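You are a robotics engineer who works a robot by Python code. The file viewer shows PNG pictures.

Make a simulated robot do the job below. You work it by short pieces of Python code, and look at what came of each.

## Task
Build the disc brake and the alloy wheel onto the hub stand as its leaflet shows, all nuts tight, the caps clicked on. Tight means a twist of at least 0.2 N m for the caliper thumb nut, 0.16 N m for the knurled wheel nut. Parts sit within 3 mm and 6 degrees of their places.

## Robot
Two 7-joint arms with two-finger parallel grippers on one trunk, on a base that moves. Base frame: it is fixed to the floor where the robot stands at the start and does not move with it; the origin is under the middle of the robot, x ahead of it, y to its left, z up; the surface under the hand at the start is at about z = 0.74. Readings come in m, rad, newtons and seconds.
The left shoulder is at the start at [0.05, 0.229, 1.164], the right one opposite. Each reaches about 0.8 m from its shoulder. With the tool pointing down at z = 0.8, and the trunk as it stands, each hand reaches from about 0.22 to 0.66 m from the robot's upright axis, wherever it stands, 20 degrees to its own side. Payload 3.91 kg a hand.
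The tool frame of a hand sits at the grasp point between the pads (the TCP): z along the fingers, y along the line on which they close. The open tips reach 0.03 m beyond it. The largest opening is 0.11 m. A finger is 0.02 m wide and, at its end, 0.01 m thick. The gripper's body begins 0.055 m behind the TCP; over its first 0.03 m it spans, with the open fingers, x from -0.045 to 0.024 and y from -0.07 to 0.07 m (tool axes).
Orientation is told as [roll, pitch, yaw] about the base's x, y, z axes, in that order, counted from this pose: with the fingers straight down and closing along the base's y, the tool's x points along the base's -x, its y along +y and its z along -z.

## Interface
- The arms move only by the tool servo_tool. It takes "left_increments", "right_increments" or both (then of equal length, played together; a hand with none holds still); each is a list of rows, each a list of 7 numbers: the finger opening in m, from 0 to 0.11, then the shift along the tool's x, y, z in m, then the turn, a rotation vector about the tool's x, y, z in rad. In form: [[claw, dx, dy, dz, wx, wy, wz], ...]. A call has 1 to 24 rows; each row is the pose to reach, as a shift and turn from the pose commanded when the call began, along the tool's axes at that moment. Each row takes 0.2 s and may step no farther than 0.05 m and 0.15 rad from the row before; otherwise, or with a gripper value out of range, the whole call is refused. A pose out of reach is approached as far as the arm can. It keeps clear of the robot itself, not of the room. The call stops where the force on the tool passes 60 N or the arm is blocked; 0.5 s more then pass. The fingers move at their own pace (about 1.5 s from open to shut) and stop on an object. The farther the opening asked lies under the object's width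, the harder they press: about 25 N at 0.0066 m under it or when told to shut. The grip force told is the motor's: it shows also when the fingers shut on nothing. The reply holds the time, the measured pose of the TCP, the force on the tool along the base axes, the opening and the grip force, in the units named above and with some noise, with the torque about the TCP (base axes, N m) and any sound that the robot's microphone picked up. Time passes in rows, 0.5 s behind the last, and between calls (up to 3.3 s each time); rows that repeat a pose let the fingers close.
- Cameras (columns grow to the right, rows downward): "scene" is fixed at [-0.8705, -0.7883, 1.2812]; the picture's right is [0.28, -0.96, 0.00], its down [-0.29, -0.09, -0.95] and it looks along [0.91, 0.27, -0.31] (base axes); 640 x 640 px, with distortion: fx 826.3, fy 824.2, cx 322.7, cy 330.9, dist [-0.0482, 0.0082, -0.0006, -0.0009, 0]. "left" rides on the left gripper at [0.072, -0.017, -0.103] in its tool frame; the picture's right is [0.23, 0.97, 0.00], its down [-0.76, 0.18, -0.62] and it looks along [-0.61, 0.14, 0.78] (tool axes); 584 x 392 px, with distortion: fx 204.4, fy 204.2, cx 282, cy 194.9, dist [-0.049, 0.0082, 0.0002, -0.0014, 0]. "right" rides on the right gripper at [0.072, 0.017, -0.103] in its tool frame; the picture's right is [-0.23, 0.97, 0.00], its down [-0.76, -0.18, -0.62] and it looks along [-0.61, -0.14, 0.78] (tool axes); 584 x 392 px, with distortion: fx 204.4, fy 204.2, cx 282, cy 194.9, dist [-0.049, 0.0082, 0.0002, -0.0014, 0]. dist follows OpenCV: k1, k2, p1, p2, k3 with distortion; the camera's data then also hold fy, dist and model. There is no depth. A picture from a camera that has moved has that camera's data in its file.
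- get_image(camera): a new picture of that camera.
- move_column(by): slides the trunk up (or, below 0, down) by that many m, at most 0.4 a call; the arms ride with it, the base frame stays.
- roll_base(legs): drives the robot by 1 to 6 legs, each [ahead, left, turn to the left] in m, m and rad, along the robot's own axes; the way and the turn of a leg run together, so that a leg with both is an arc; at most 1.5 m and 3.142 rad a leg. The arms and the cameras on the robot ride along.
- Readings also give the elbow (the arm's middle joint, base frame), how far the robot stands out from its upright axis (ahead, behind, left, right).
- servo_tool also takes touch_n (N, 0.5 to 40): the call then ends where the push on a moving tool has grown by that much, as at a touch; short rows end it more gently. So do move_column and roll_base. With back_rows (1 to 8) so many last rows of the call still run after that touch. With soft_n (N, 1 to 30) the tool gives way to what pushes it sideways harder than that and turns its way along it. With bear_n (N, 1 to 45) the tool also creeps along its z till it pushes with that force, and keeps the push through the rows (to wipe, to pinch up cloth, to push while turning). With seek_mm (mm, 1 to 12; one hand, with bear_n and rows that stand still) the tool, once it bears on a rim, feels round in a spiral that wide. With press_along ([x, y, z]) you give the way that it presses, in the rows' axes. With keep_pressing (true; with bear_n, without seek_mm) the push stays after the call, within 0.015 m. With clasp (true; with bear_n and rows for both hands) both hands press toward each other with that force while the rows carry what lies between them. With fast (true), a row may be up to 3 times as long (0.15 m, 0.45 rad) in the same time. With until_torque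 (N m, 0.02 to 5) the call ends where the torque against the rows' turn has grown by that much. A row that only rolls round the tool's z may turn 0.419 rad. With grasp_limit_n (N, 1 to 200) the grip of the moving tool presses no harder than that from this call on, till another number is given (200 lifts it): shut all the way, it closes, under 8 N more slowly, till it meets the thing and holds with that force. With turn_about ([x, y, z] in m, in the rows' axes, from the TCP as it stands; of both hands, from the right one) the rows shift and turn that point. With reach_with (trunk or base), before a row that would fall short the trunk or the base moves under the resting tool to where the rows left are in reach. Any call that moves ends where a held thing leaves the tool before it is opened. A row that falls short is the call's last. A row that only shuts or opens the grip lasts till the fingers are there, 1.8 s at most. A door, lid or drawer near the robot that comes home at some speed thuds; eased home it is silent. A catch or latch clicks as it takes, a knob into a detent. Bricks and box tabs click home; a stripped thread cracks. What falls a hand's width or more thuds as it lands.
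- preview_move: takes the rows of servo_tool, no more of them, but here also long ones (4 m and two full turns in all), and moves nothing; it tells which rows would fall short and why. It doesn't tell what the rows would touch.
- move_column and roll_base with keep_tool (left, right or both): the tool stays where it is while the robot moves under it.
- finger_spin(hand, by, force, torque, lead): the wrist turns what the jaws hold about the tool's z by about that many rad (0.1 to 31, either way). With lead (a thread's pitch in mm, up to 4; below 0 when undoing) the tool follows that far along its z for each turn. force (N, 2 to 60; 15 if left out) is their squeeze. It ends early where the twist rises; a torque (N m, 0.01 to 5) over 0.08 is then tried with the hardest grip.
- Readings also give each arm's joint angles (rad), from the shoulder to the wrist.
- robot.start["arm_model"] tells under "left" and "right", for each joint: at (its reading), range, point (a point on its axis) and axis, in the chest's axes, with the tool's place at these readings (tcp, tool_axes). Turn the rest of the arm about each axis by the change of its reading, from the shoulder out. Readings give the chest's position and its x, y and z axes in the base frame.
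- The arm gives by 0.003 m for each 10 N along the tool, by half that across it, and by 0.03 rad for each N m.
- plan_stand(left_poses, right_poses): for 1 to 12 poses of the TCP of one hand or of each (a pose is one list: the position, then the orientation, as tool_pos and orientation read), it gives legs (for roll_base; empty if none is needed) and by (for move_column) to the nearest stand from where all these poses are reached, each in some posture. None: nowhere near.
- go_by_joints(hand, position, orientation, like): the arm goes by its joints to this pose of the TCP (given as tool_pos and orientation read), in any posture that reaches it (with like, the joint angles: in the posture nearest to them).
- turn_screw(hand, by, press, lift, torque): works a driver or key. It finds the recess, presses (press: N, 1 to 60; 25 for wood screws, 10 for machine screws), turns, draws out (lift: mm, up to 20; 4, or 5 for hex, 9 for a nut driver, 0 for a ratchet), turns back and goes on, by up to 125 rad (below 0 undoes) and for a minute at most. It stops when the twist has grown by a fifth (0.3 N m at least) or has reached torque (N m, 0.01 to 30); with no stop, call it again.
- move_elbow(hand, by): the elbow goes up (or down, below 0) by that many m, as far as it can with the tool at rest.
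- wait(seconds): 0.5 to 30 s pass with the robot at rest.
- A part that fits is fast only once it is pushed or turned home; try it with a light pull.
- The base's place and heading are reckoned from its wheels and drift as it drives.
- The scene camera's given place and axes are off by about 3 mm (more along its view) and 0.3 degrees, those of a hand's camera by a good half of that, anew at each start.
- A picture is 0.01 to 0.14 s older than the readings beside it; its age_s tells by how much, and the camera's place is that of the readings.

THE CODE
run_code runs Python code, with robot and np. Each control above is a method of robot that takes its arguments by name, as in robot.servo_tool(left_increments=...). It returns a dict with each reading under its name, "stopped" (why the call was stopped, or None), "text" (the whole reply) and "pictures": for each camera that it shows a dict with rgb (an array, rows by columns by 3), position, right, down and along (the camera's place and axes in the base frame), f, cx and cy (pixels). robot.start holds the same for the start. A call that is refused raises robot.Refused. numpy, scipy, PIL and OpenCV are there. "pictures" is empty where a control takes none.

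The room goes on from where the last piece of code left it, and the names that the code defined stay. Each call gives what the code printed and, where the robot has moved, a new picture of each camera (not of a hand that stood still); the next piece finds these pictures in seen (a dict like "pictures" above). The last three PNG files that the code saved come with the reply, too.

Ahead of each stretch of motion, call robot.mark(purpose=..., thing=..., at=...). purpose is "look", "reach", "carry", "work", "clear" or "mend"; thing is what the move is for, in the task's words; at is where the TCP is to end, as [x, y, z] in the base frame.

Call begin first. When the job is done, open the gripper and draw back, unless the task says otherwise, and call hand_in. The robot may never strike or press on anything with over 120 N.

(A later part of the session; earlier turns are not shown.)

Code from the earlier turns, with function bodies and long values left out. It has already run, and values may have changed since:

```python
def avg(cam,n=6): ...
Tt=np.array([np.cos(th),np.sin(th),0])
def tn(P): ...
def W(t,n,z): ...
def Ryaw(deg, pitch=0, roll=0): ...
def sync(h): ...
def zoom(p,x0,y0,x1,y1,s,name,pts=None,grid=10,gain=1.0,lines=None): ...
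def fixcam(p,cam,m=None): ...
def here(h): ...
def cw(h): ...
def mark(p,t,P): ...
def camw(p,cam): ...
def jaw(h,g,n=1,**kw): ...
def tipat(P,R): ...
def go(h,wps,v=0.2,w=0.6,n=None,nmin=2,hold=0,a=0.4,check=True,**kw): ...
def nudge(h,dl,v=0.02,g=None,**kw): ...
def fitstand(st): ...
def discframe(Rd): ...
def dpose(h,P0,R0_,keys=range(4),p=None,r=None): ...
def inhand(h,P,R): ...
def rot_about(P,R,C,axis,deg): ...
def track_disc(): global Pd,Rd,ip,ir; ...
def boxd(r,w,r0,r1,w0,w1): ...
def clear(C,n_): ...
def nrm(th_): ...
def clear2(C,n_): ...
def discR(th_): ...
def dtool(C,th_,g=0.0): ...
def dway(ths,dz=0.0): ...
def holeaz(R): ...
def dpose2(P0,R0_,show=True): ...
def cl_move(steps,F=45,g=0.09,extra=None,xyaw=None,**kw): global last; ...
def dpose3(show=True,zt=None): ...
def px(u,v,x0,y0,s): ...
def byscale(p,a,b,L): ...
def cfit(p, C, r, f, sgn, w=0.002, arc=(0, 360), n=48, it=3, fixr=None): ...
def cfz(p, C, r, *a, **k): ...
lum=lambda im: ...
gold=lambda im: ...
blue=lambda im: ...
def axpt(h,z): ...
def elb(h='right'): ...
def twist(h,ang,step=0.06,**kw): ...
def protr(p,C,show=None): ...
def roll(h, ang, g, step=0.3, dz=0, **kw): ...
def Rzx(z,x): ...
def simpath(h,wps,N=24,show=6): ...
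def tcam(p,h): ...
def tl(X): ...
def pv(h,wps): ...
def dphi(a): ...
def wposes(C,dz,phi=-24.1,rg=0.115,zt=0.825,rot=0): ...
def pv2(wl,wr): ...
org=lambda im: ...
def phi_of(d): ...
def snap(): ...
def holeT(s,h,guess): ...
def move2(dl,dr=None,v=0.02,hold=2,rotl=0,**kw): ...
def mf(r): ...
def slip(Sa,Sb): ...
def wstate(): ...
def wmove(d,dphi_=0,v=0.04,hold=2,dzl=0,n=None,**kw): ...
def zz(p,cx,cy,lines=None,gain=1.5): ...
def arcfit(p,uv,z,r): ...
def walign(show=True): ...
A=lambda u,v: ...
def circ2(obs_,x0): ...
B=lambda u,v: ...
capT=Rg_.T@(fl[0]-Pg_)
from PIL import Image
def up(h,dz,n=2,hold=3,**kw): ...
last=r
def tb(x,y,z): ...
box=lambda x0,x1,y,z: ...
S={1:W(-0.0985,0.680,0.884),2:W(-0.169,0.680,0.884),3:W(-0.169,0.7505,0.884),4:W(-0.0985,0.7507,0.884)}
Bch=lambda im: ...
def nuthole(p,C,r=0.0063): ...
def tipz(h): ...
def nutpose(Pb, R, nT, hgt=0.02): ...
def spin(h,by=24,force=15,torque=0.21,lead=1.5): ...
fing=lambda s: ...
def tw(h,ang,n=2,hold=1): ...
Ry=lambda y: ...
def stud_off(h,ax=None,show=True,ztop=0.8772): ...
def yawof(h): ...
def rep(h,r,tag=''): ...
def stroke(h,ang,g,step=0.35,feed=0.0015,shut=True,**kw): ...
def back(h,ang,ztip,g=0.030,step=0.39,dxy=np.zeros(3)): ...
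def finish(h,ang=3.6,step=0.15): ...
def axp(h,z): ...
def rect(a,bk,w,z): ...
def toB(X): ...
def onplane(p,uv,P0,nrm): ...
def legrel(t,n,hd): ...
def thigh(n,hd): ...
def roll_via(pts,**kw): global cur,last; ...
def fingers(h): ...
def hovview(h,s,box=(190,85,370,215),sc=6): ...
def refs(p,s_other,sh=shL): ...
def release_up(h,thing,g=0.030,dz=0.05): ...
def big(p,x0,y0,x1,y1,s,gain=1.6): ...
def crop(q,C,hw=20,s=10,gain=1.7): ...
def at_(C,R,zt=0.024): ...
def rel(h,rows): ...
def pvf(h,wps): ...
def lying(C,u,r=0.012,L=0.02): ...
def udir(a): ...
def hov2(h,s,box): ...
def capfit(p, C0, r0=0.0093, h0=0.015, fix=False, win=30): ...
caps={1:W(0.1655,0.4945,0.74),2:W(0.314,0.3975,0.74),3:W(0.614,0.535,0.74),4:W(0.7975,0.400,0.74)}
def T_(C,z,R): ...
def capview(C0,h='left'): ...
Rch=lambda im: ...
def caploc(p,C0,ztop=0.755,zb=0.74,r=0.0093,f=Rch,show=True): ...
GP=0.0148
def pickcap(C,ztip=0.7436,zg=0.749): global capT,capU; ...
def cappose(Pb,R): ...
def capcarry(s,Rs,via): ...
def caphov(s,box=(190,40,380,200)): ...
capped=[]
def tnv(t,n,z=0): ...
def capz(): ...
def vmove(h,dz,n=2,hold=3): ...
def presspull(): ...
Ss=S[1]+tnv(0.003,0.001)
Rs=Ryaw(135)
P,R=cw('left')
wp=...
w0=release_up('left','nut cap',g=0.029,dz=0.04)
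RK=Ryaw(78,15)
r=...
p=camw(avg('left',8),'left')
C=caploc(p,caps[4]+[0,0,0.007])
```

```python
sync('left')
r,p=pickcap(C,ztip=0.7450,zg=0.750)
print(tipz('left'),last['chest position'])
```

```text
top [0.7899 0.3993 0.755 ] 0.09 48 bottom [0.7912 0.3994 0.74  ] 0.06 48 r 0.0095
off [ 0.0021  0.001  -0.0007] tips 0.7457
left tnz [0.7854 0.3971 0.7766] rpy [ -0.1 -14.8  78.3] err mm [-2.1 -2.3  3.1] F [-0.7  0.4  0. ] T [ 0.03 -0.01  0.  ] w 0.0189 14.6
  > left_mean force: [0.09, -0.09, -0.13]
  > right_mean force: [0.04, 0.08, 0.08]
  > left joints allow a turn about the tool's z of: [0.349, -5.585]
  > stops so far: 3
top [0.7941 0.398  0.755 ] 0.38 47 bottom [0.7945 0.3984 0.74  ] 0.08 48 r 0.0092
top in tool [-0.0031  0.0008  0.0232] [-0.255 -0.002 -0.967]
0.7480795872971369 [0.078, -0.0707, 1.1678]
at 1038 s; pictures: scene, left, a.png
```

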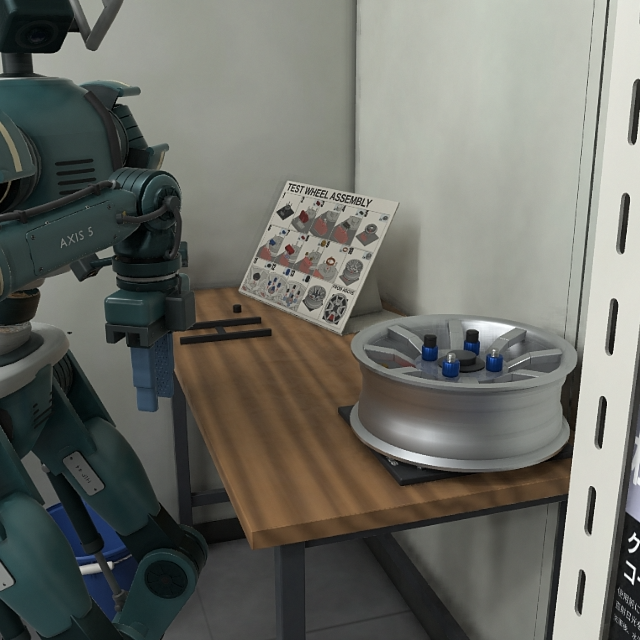

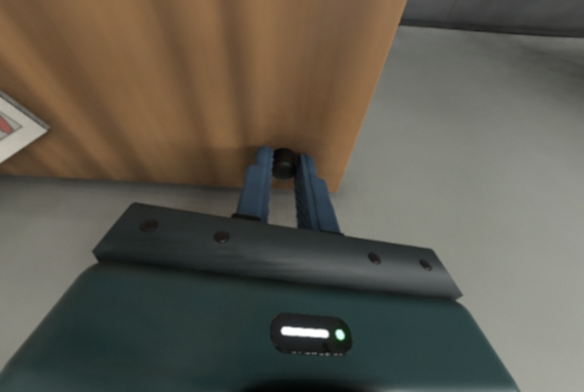

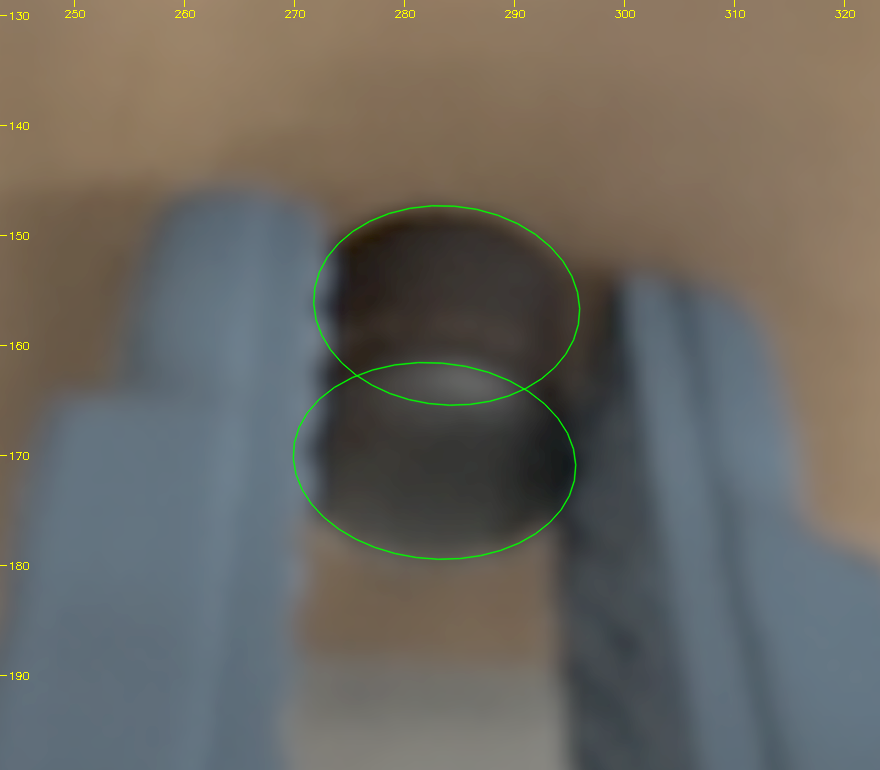

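```python
jaw('left',0.026,1,quiet=True)
r=nudge('left',[tnv(0.0005,0,-0.0035)],v=0.012,g=0.026,touch_n=2.5,quiet=True);print(r['stopped'],tipz('left'))
r=jaw('left',GP,3)
p=camw(avg('left',8),'left');C=caploc(p,W(0.7925,0.399,0.747));P,R=here('left');capT=R.T@(np.r_[C[:2],0.755]-P);capU=R.T@np.array([0,0,1.]);print('top in tool',np.round(capT,4),np.round(capU,3),tipz('left'))
```

```text
None 0.7442352959882589
left tnz [0.7854 0.3985 0.7729] rpy [ -0.2 -14.7  78.2] err mm [-2.6 -0.9  2.8] F [0.3 0.4 0.1] T [ 0.01 -0.    0.  ] w 0.0185 14.7
  > left_mean force: [-0.21, 0.14, -0.01]
  > right_mean force: [0.35, 0.28, -0.2]
  > left joints allow a turn about the tool's z of: [0.349, -5.585]
  > stops so far: 3
top [0.7918 0.3994 0.755 ] 0.18 47 bottom [0.7927 0.3997 0.74  ] 0.08 48 r 0.009
top in tool [-0.0022  0.0005  0.019 ] [-0.254 -0.003 -0.967] 0.744319831755161
at 1040 s; pictures: scene, a.png
```

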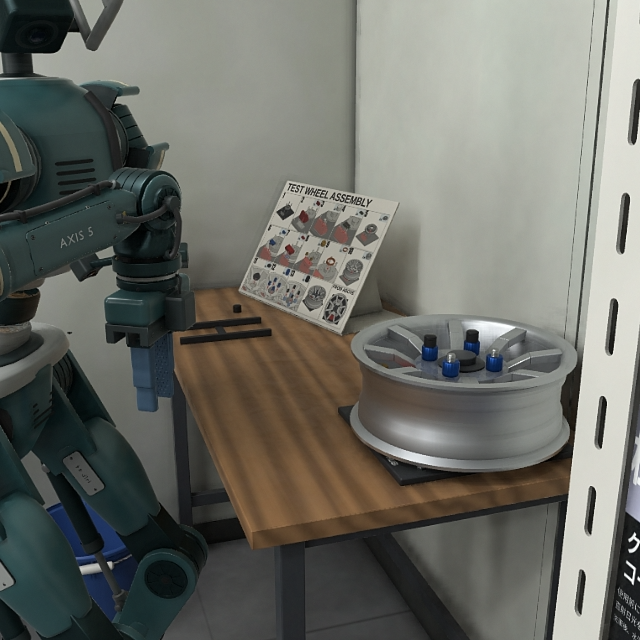

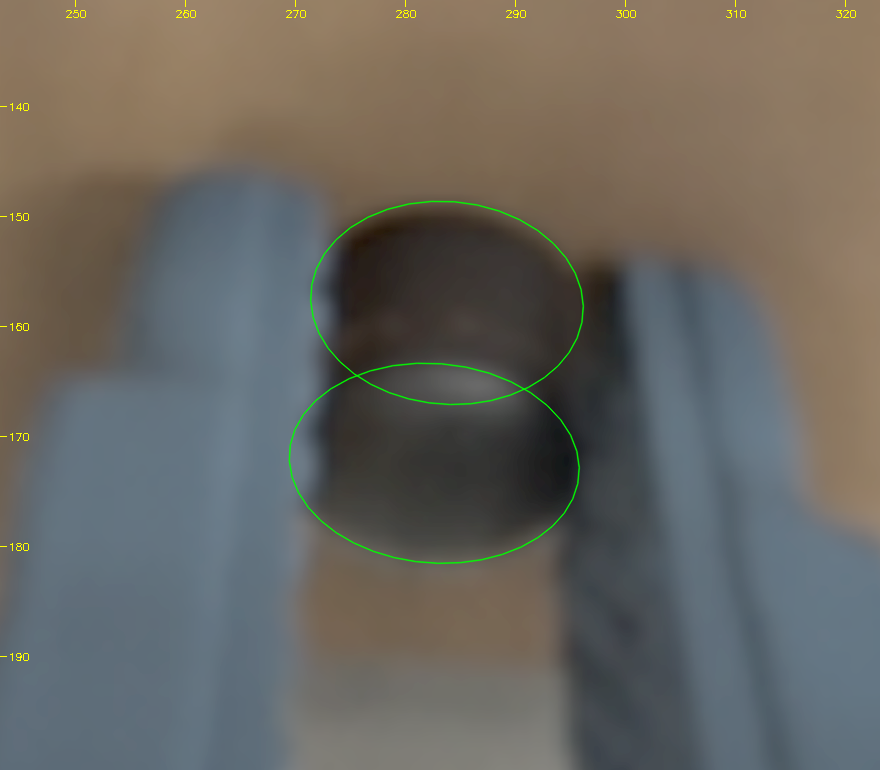

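```python
capT[1]=0.0006
Ry=lambda y:Ryaw(y,14.7)
Ss=S[3]+tnv(0.003,0.0015);Rs=Ry(-20);sync('left');P,R=cw('left')
wp=[(P+[0,0,0.03],R,GP),(cappose(W(0.70,0.43,0.82),Ry(72)),Ry(72),GP),(cappose(W(0.36,0.53,0.885),Ry(35)),Ry(35),GP),(cappose(W(0.05,0.64,0.925),Ry(0)),Ry(0),GP),(cappose(Ss+[0,0,0.030],Rs),Rs,GP),(cappose(Ss+[0,0,0.009],Rs),Rs,GP)]
mark('carry','nut cap',cappose(Ss-[0,0,0.0115],Rs))
r=go('left',wp,v=0.13,w=0.65);assert not r['stopped']
p,ps,Cn=caphov(3,box=(170,40,400,200))
```

```text
left tnz [-0.1629  0.744   0.923 ] rpy [ -0.1 -14.8 -20.2] err mm [ 1.3 -1.3 -2.8] F [ 0.1  0.3 -0.6] T [-0.    0.02  0.  ] w 0.0185 14.4
  > left joints allow a turn about the tool's z of: [0.698, -5.411]
  > stops so far: 3
bottom [-0.1648  0.7508  0.8902] cap off [4.2 0.3] [(2, [('stud', array([2.8, 2.4]), 0.37, 45)])]
centre [3.  1.3] 0.14 48 0.0355
at 1050 s; pictures: scene, left, a.png, b.png
```

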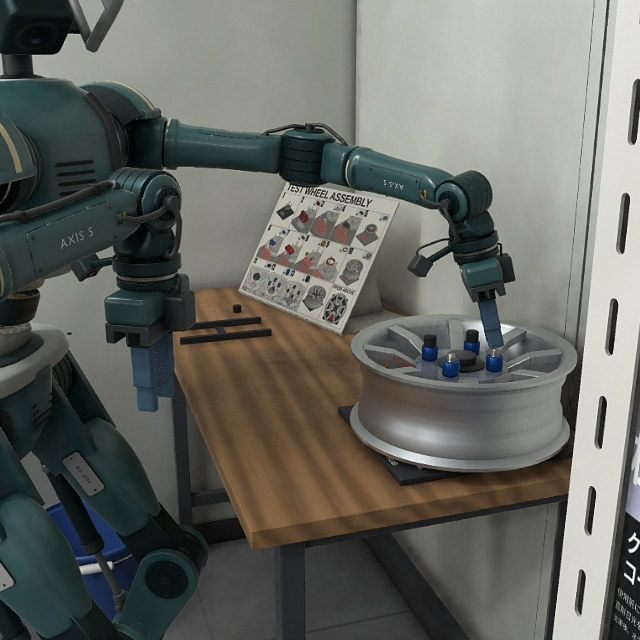

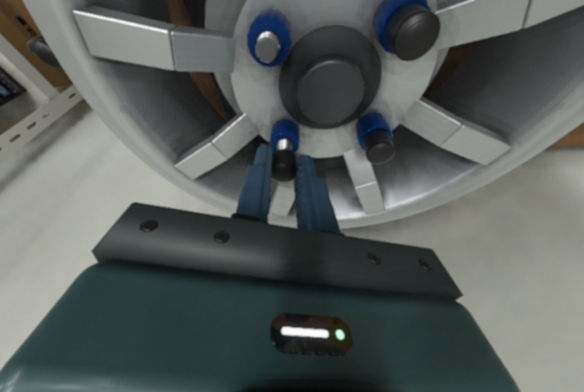

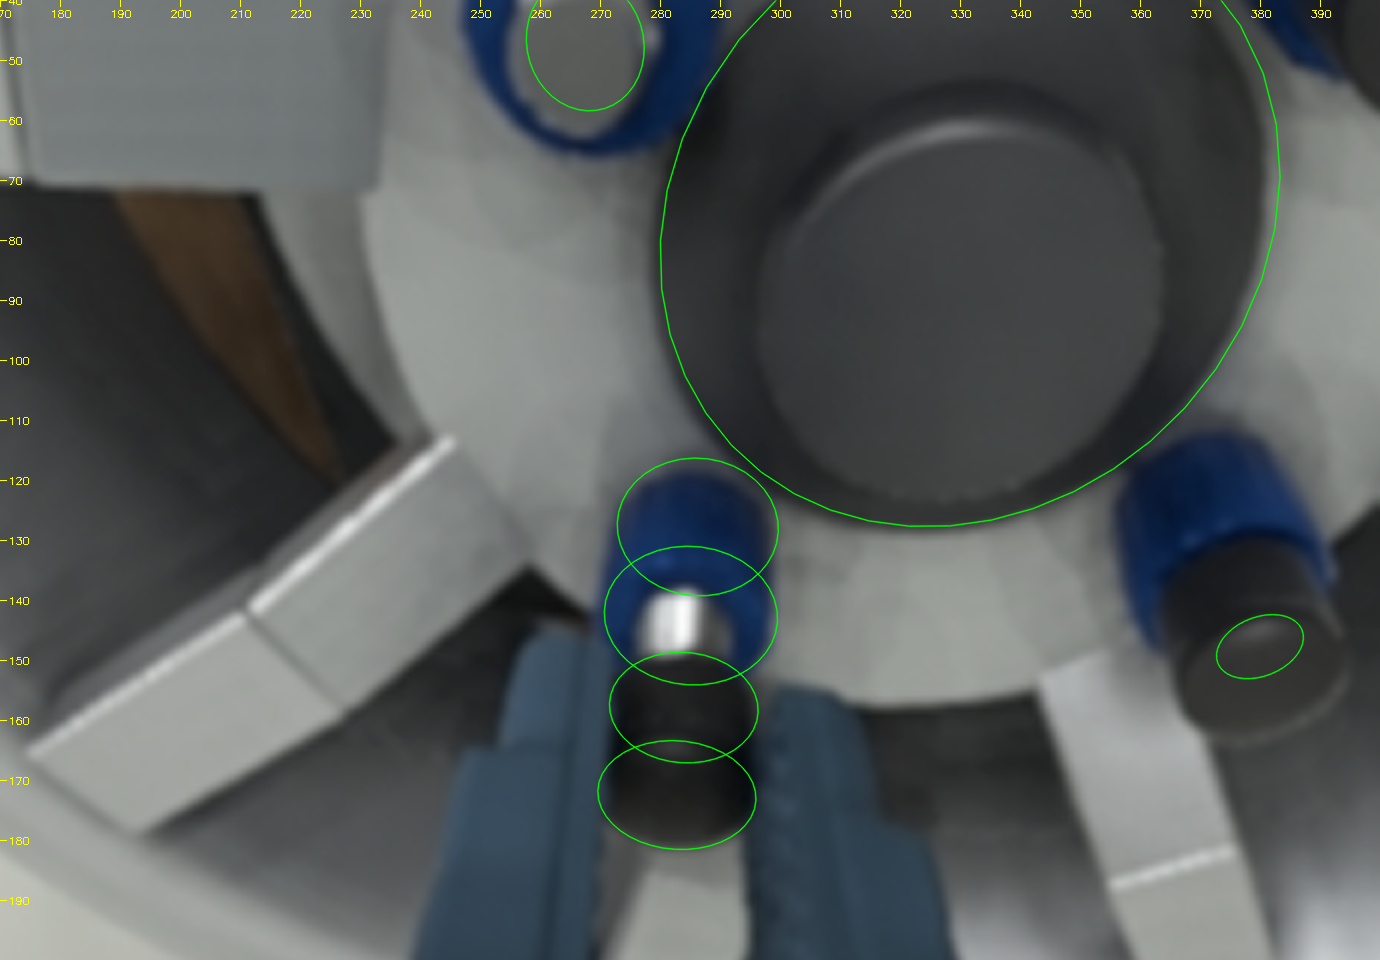

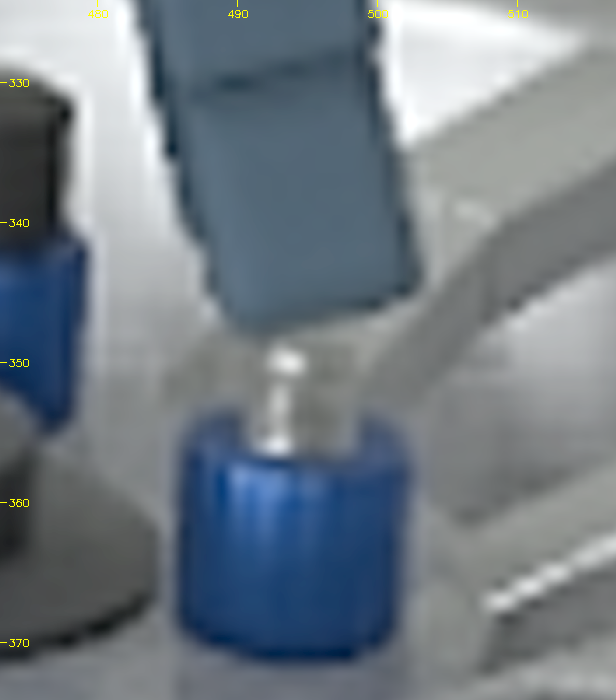

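```python
r=nudge('left',[tnv(-0.0011,0.0011,-0.0025),tnv(-0.0011,0.0011,-0.020)],v=0.013,touch_n=4);print(capz())
if 'snap' in r['text']: presspull()
else: p,ps,Cn=caphov(3,box=(220,40,400,200))
```

```text
left tnz [-0.1624  0.7459  0.9073] rpy [  0.3 -14.5 -20.2] err mm [0. 0. 0.] F [ 1.3 -2.  -0.2] T [-0.    0.02  0.02] w 0.0185 14.7
  > left joints allow a turn about the tool's z of: [0.524, -5.411]
  > heard: snap
  > stops so far: 3
  > stopped in row 8 (left hand): the force on the tool changed by as much as was asked; the commanded pose now lies on the row's line, as far along as the tool got
STOPPED stopped in row 8 (left hand): the force on the tool changed by as much as was asked; the commanded pose now lies on the row's line, as far along as the tool got
[-0.1641  0.7526  0.8745]
dz -4.0 Fz 5.4 Fxy [1.85, 5.19] cap [-0.1654  0.7522  0.8743] w 0.0185 []
dz 4.5 Fz -0.52 Fxy [0.53, 3.47] cap [-0.1652  0.7522  0.8747] w 0.0185 []
at 1054 s; pictures: scene, left
```

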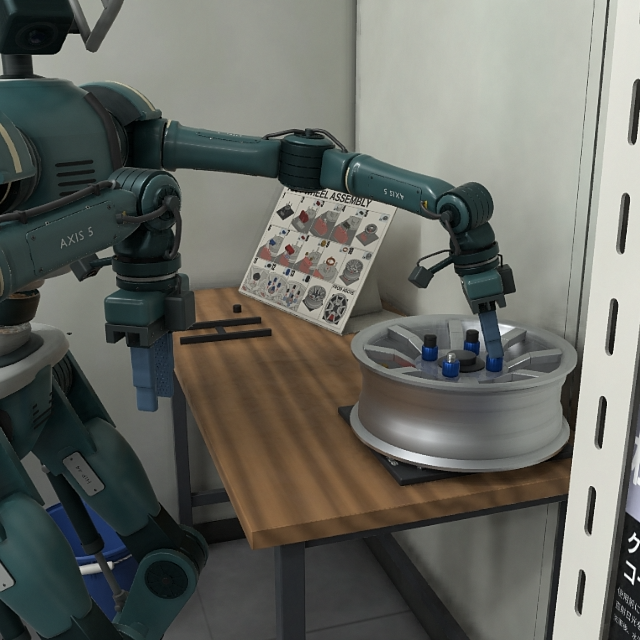

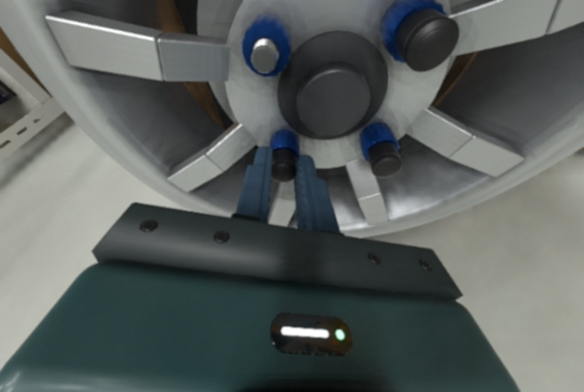

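```python
F,r=vmove('left',0.0013)
assert F<-1.5
capped.append(3)
w0=release_up('left','nut cap',g=0.029,dz=0.045)
go('left',[w0],v=0.12,a=0,check=False,quiet=True)
RK=Ryaw(70)
mark('reach','nut cap',tipat(caps[3]+[0,0,0.004],RK))
r=go('left',[T_(W(0.06,0.63,0),0.925,Ryaw(5,9)),T_(W(0.48,0.525,0),0.87,Ryaw(60)),T_(caps[3],0.81,RK),T_(caps[3],0.775,RK)],v=0.2,w=0.7)
p=camw(avg('left',8),'left');C=caploc(p,caps[3]+[0,0,0.007]);print(tn(C),tn(axp('left',0.75)))
```

```text
dz 1.3 Fz -3.6 Fxy [0.1, 5.29] cap [-0.1646  0.7514  0.8743] w 0.0185 []
left tnz [0.6114 0.5355 0.8016] rpy [-0.2  0.4 70. ] err mm [-2.6  0.5 -2.9] F [0.1 0.3 0.6] T [-0.01  0.04  0.02] w 0.0296 0.1
  > left joints allow a turn about the tool's z of: [0.698, -5.411]
  > stops so far: 3
top [0.6133 0.5356 0.755 ] 0.12 48 bottom [0.6132 0.5355 0.74  ] 0.06 48 r 0.0097
[0.6132 0.5356 0.7475] [0.6112 0.535  0.75  ]
at 1062 s; pictures: scene, left, a.png
```

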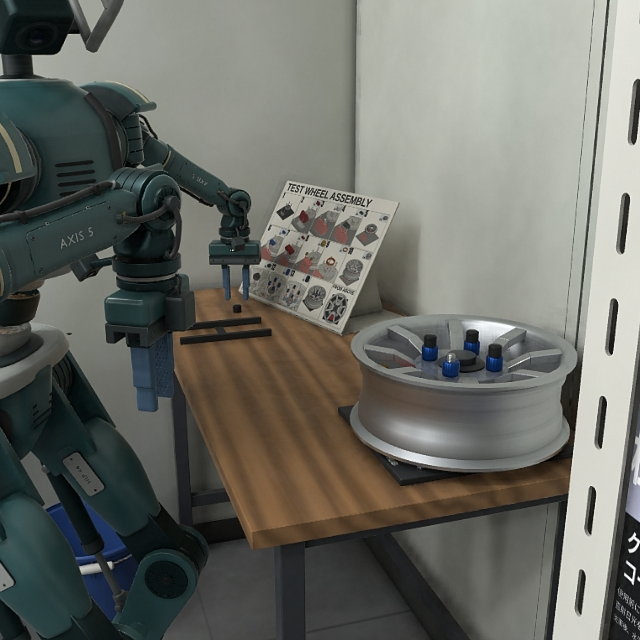

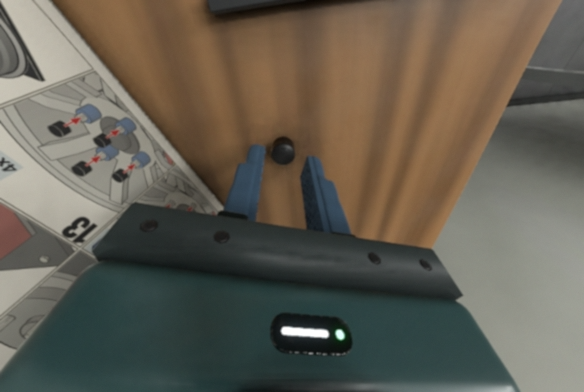

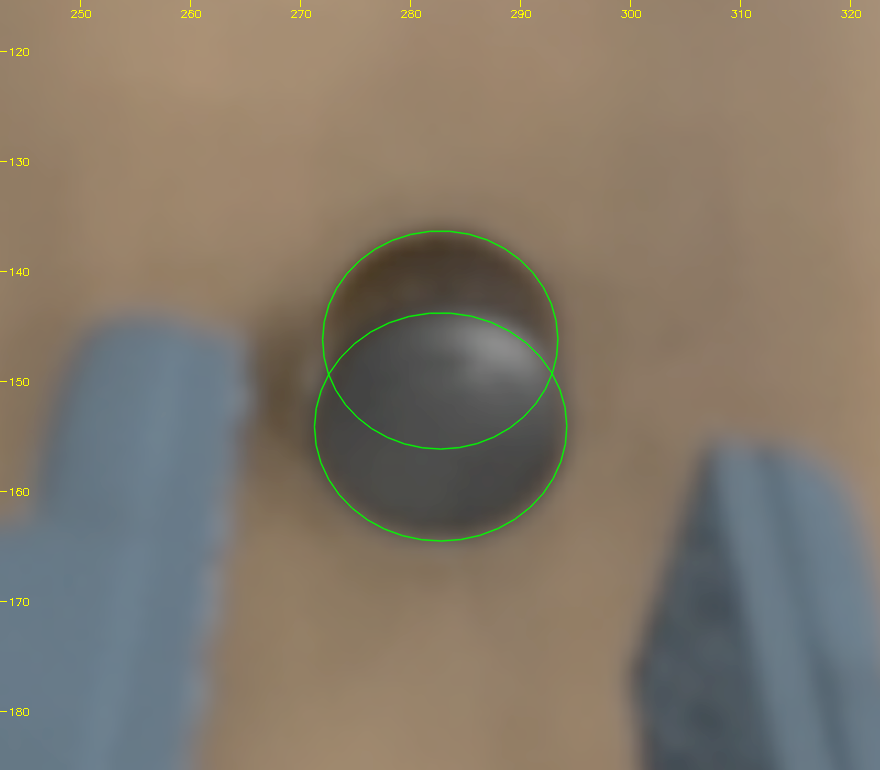

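```python
sync('left')
r,p=pickcap(C,ztip=0.7434)
assert 0.017<r['left_grip_width']<0.021 and capT[2]<0.0212
capT[1]=0.0006
r=capcarry(2,Ryaw(225),[(W(0.52,0.525,0.85),Ryaw(90)),(W(0.25,0.55,0.90),Ryaw(150)),(W(0.03,0.61,0.925),Ryaw(195))])
p,ps,Cn=caphov(2)
```

```text
top [0.6117 0.5335 0.755 ] 0.06 42 bottom [0.6122 0.5333 0.74  ] 0.06 48 r 0.0102
off [-0.0005 -0.0005  0.    ] tips 0.7434
left tnz [0.6124 0.5343 0.7728] rpy [-0.1  0.3 70. ] err mm [-0.8 -1.8 -0.1] F [-0.8 -0.1 -0.7] T [-0.01  0.01  0.01] w 0.0187 14.9
  > left_mean force: [0.0, 0.15, 0.06]
  > right_mean force: [0.05, 0.05, -0.1]
  > left joints allow a turn about the tool's z of: [0.698, -5.411]
  > stops so far: 3
top [0.6117 0.5335 0.755 ] 0.13 46 bottom [0.612  0.5337 0.74  ] 0.09 48 r 0.0093
top in tool [0.0007 0.0005 0.0178] [ 0.005 -0.003 -1.   ]
left tnz [-0.1663  0.6817  0.9253] rpy [  -0.1    0.1 -135. ] err mm [-0.2  1.6 -0.5] F [-0.9  0.2  0.2] T [-0.01  0.01  0.03] w 0.0187 14.4
  > left joints allow a turn about the tool's z of: [4.887, -1.047]
  > stops so far: 3
bottom [-0.1662  0.6826  0.8925] cap off [2.8 2.6] []
centre [3.  0.3] 0.07 48 0.0354
at 1074 s; pictures: scene, left, a.png, b.png
```

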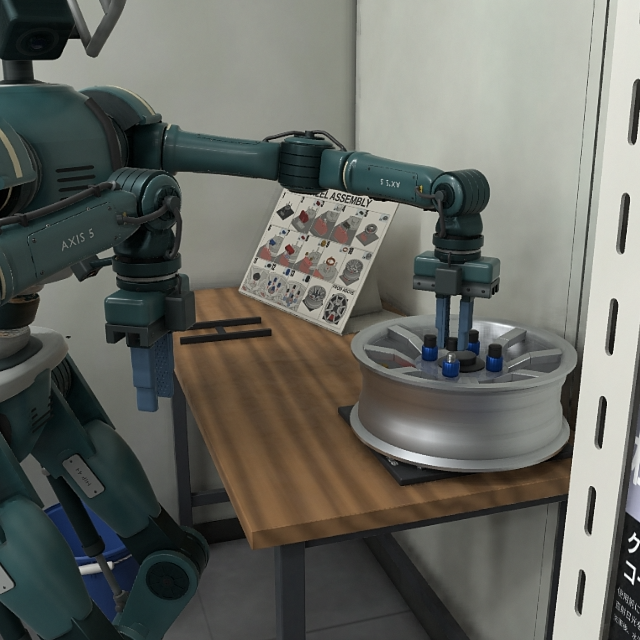

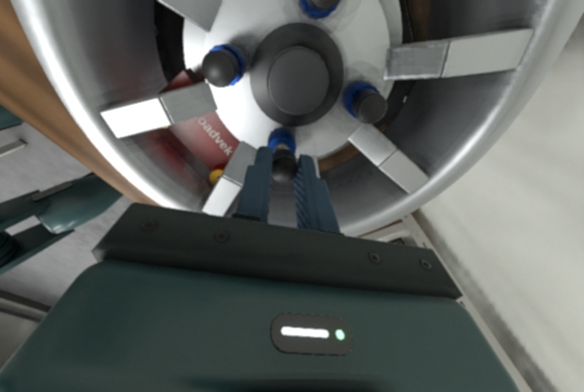

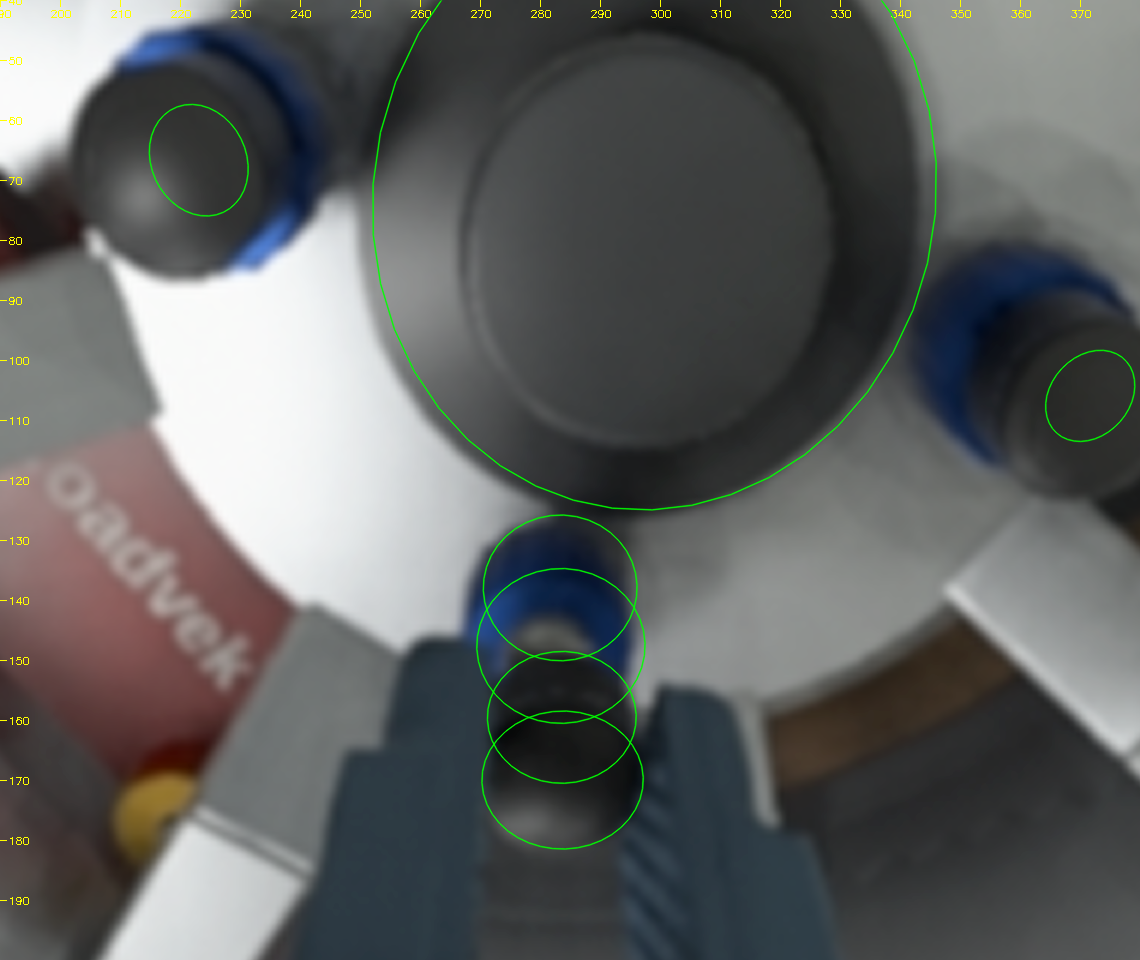

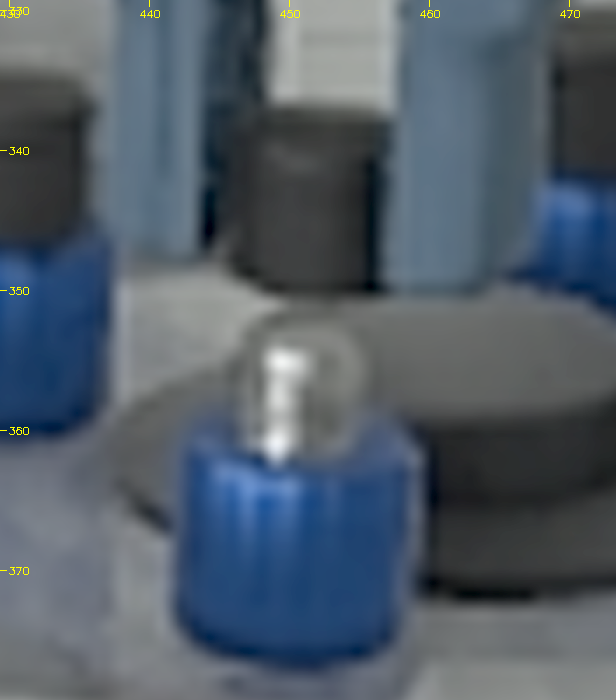

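```python
r=nudge('left',[tnv(0.0005,-0.0017,-0.0035),tnv(0.0005,-0.0017,-0.022)],v=0.013,touch_n=4);print(capz())
if 'snap' in r['text']: presspull()
else: p,ps,Cn=caphov(2)
```

```text
left tnz [-0.165   0.6813  0.9088] rpy [   0.2    0.1 -135. ] err mm [0. 0. 0.] F [-4.7  2.7 -2.1] T [-0.04 -0.03  0.01] w 0.0187 14.0
  > left joints allow a turn about the tool's z of: [4.887, -1.047]
  > heard: snap
  > stops so far: 3
  > stopped in row 9 (left hand): the force on the tool changed by as much as was asked; the commanded pose now lies on the row's line, as far along as the tool got
STOPPED stopped in row 9 (left hand): the force on the tool changed by as much as was asked; the commanded pose now lies on the row's line, as far along as the tool got
[-0.165   0.6823  0.8759]
dz -4.0 Fz 4.42 Fxy [-0.95, -4.05] cap [-0.165   0.6823  0.8758] w 0.0187 []
dz 4.0 Fz -1.19 Fxy [-1.02, -6.58] cap [-0.1648  0.6819  0.8755] w 0.0187 []
at 1079 s; pictures: scene, left
```

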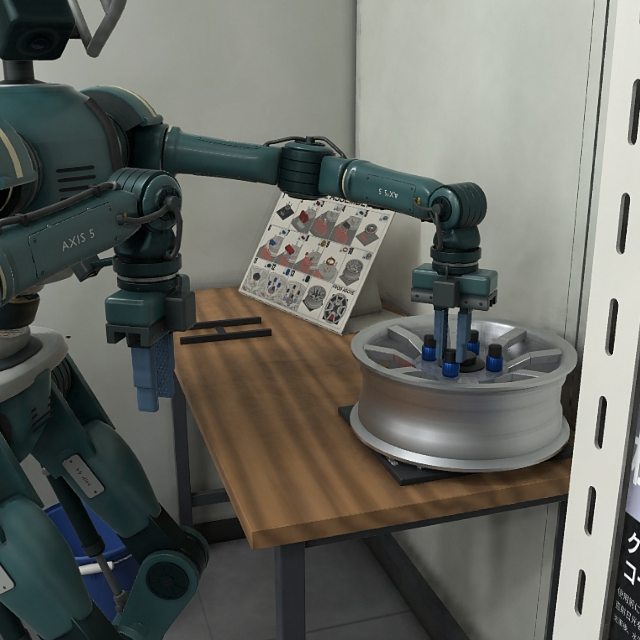

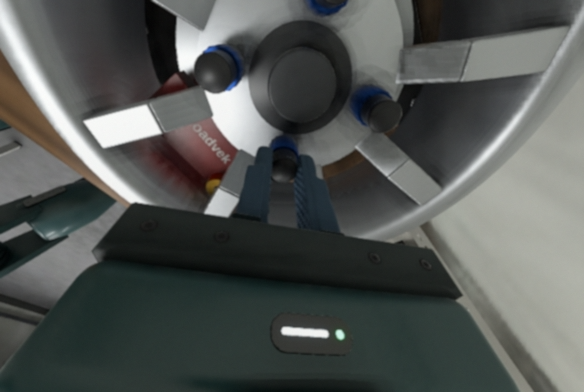

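```python
F,r=vmove('left',0.0013)
assert F<-2
w0=release_up('left','nut cap',g=0.032,dz=0.05)
Rend=Ryaw(225)
mark('clear','wheel',tipat(W(-0.10,0.60,1.02),Rend))
r=go('left',[w0,(tipat(W(-0.10,0.60,1.02),Rend),Rend,0.06)],v=0.14,a=0)
pl=camw(avg('left',10),'left');ps=fixcam(avg('scene',16),'scene')
zoom(ps,410,315,520,385,10,'b.png',gain=1.5)
Image.fromarray(big(pl,120,0,520,260,3,1.2)).save('a.png')
```

```text
dz 1.3 Fz -3.48 Fxy [-1.15, -6.69] cap [-0.1647  0.6819  0.8755] w 0.0187 []
left tnz [-0.0993  0.5989  1.0527] rpy [   0.     0.1 -134.9] err mm [ 0.7 -1.1  3.2] F [0.1 0.3 1. ] T [-0.    0.02  0.03] w 0.0597 0.1
  > left joints allow a turn about the tool's z of: [5.236, -0.698]
  > stops so far: 3
at 1083 s; pictures: scene, left, b.png, a.png
```

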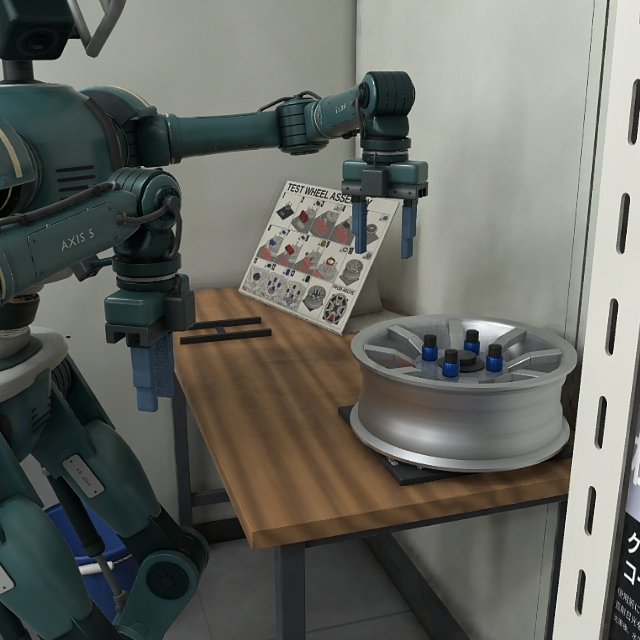

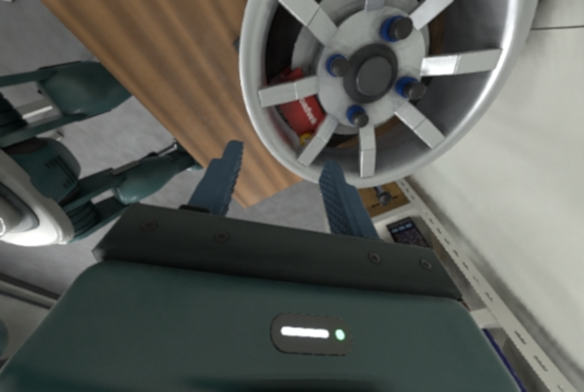

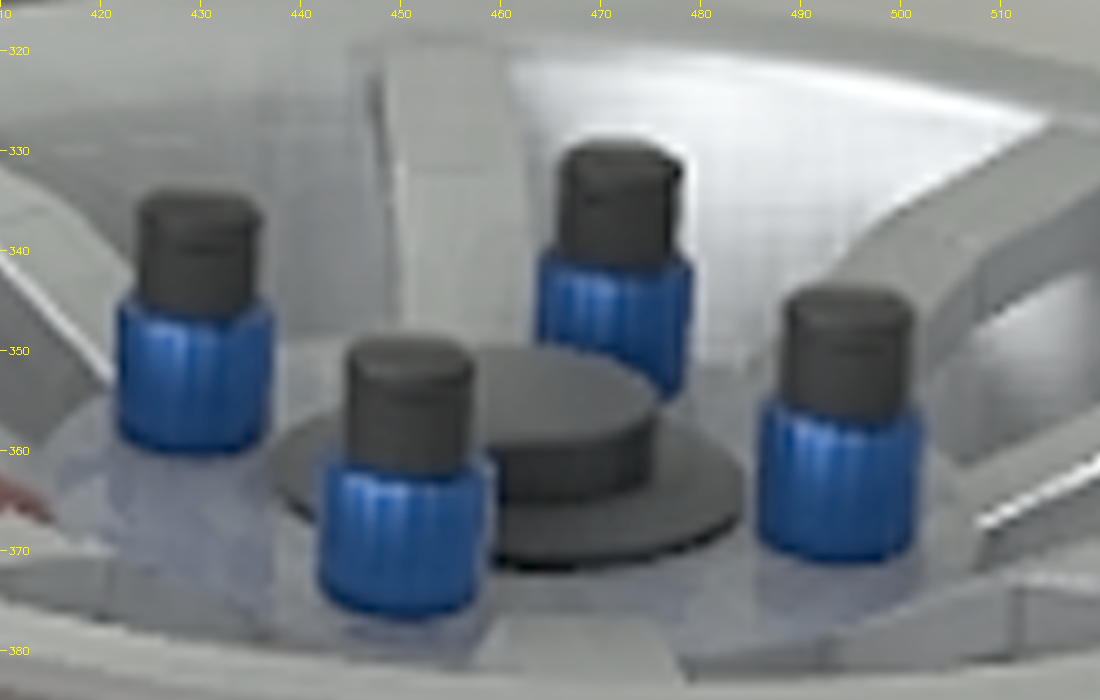

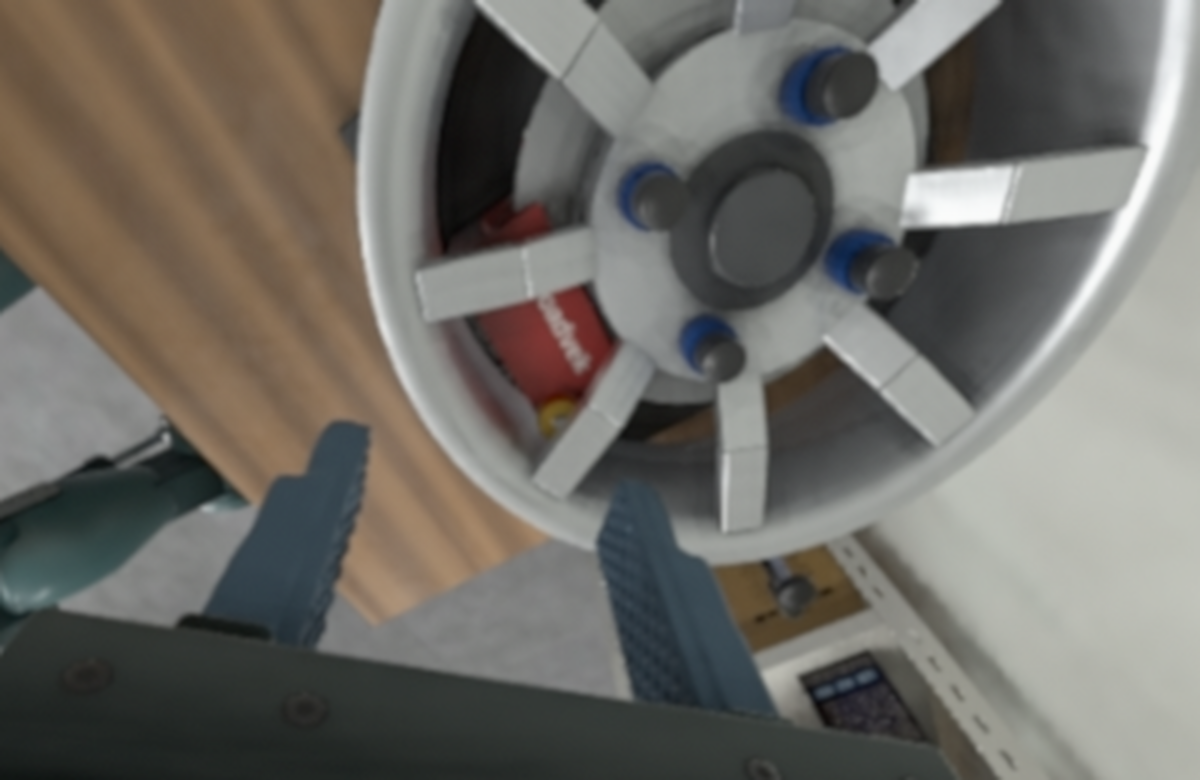

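Request:
hand_in()

```text
Handed in.
```

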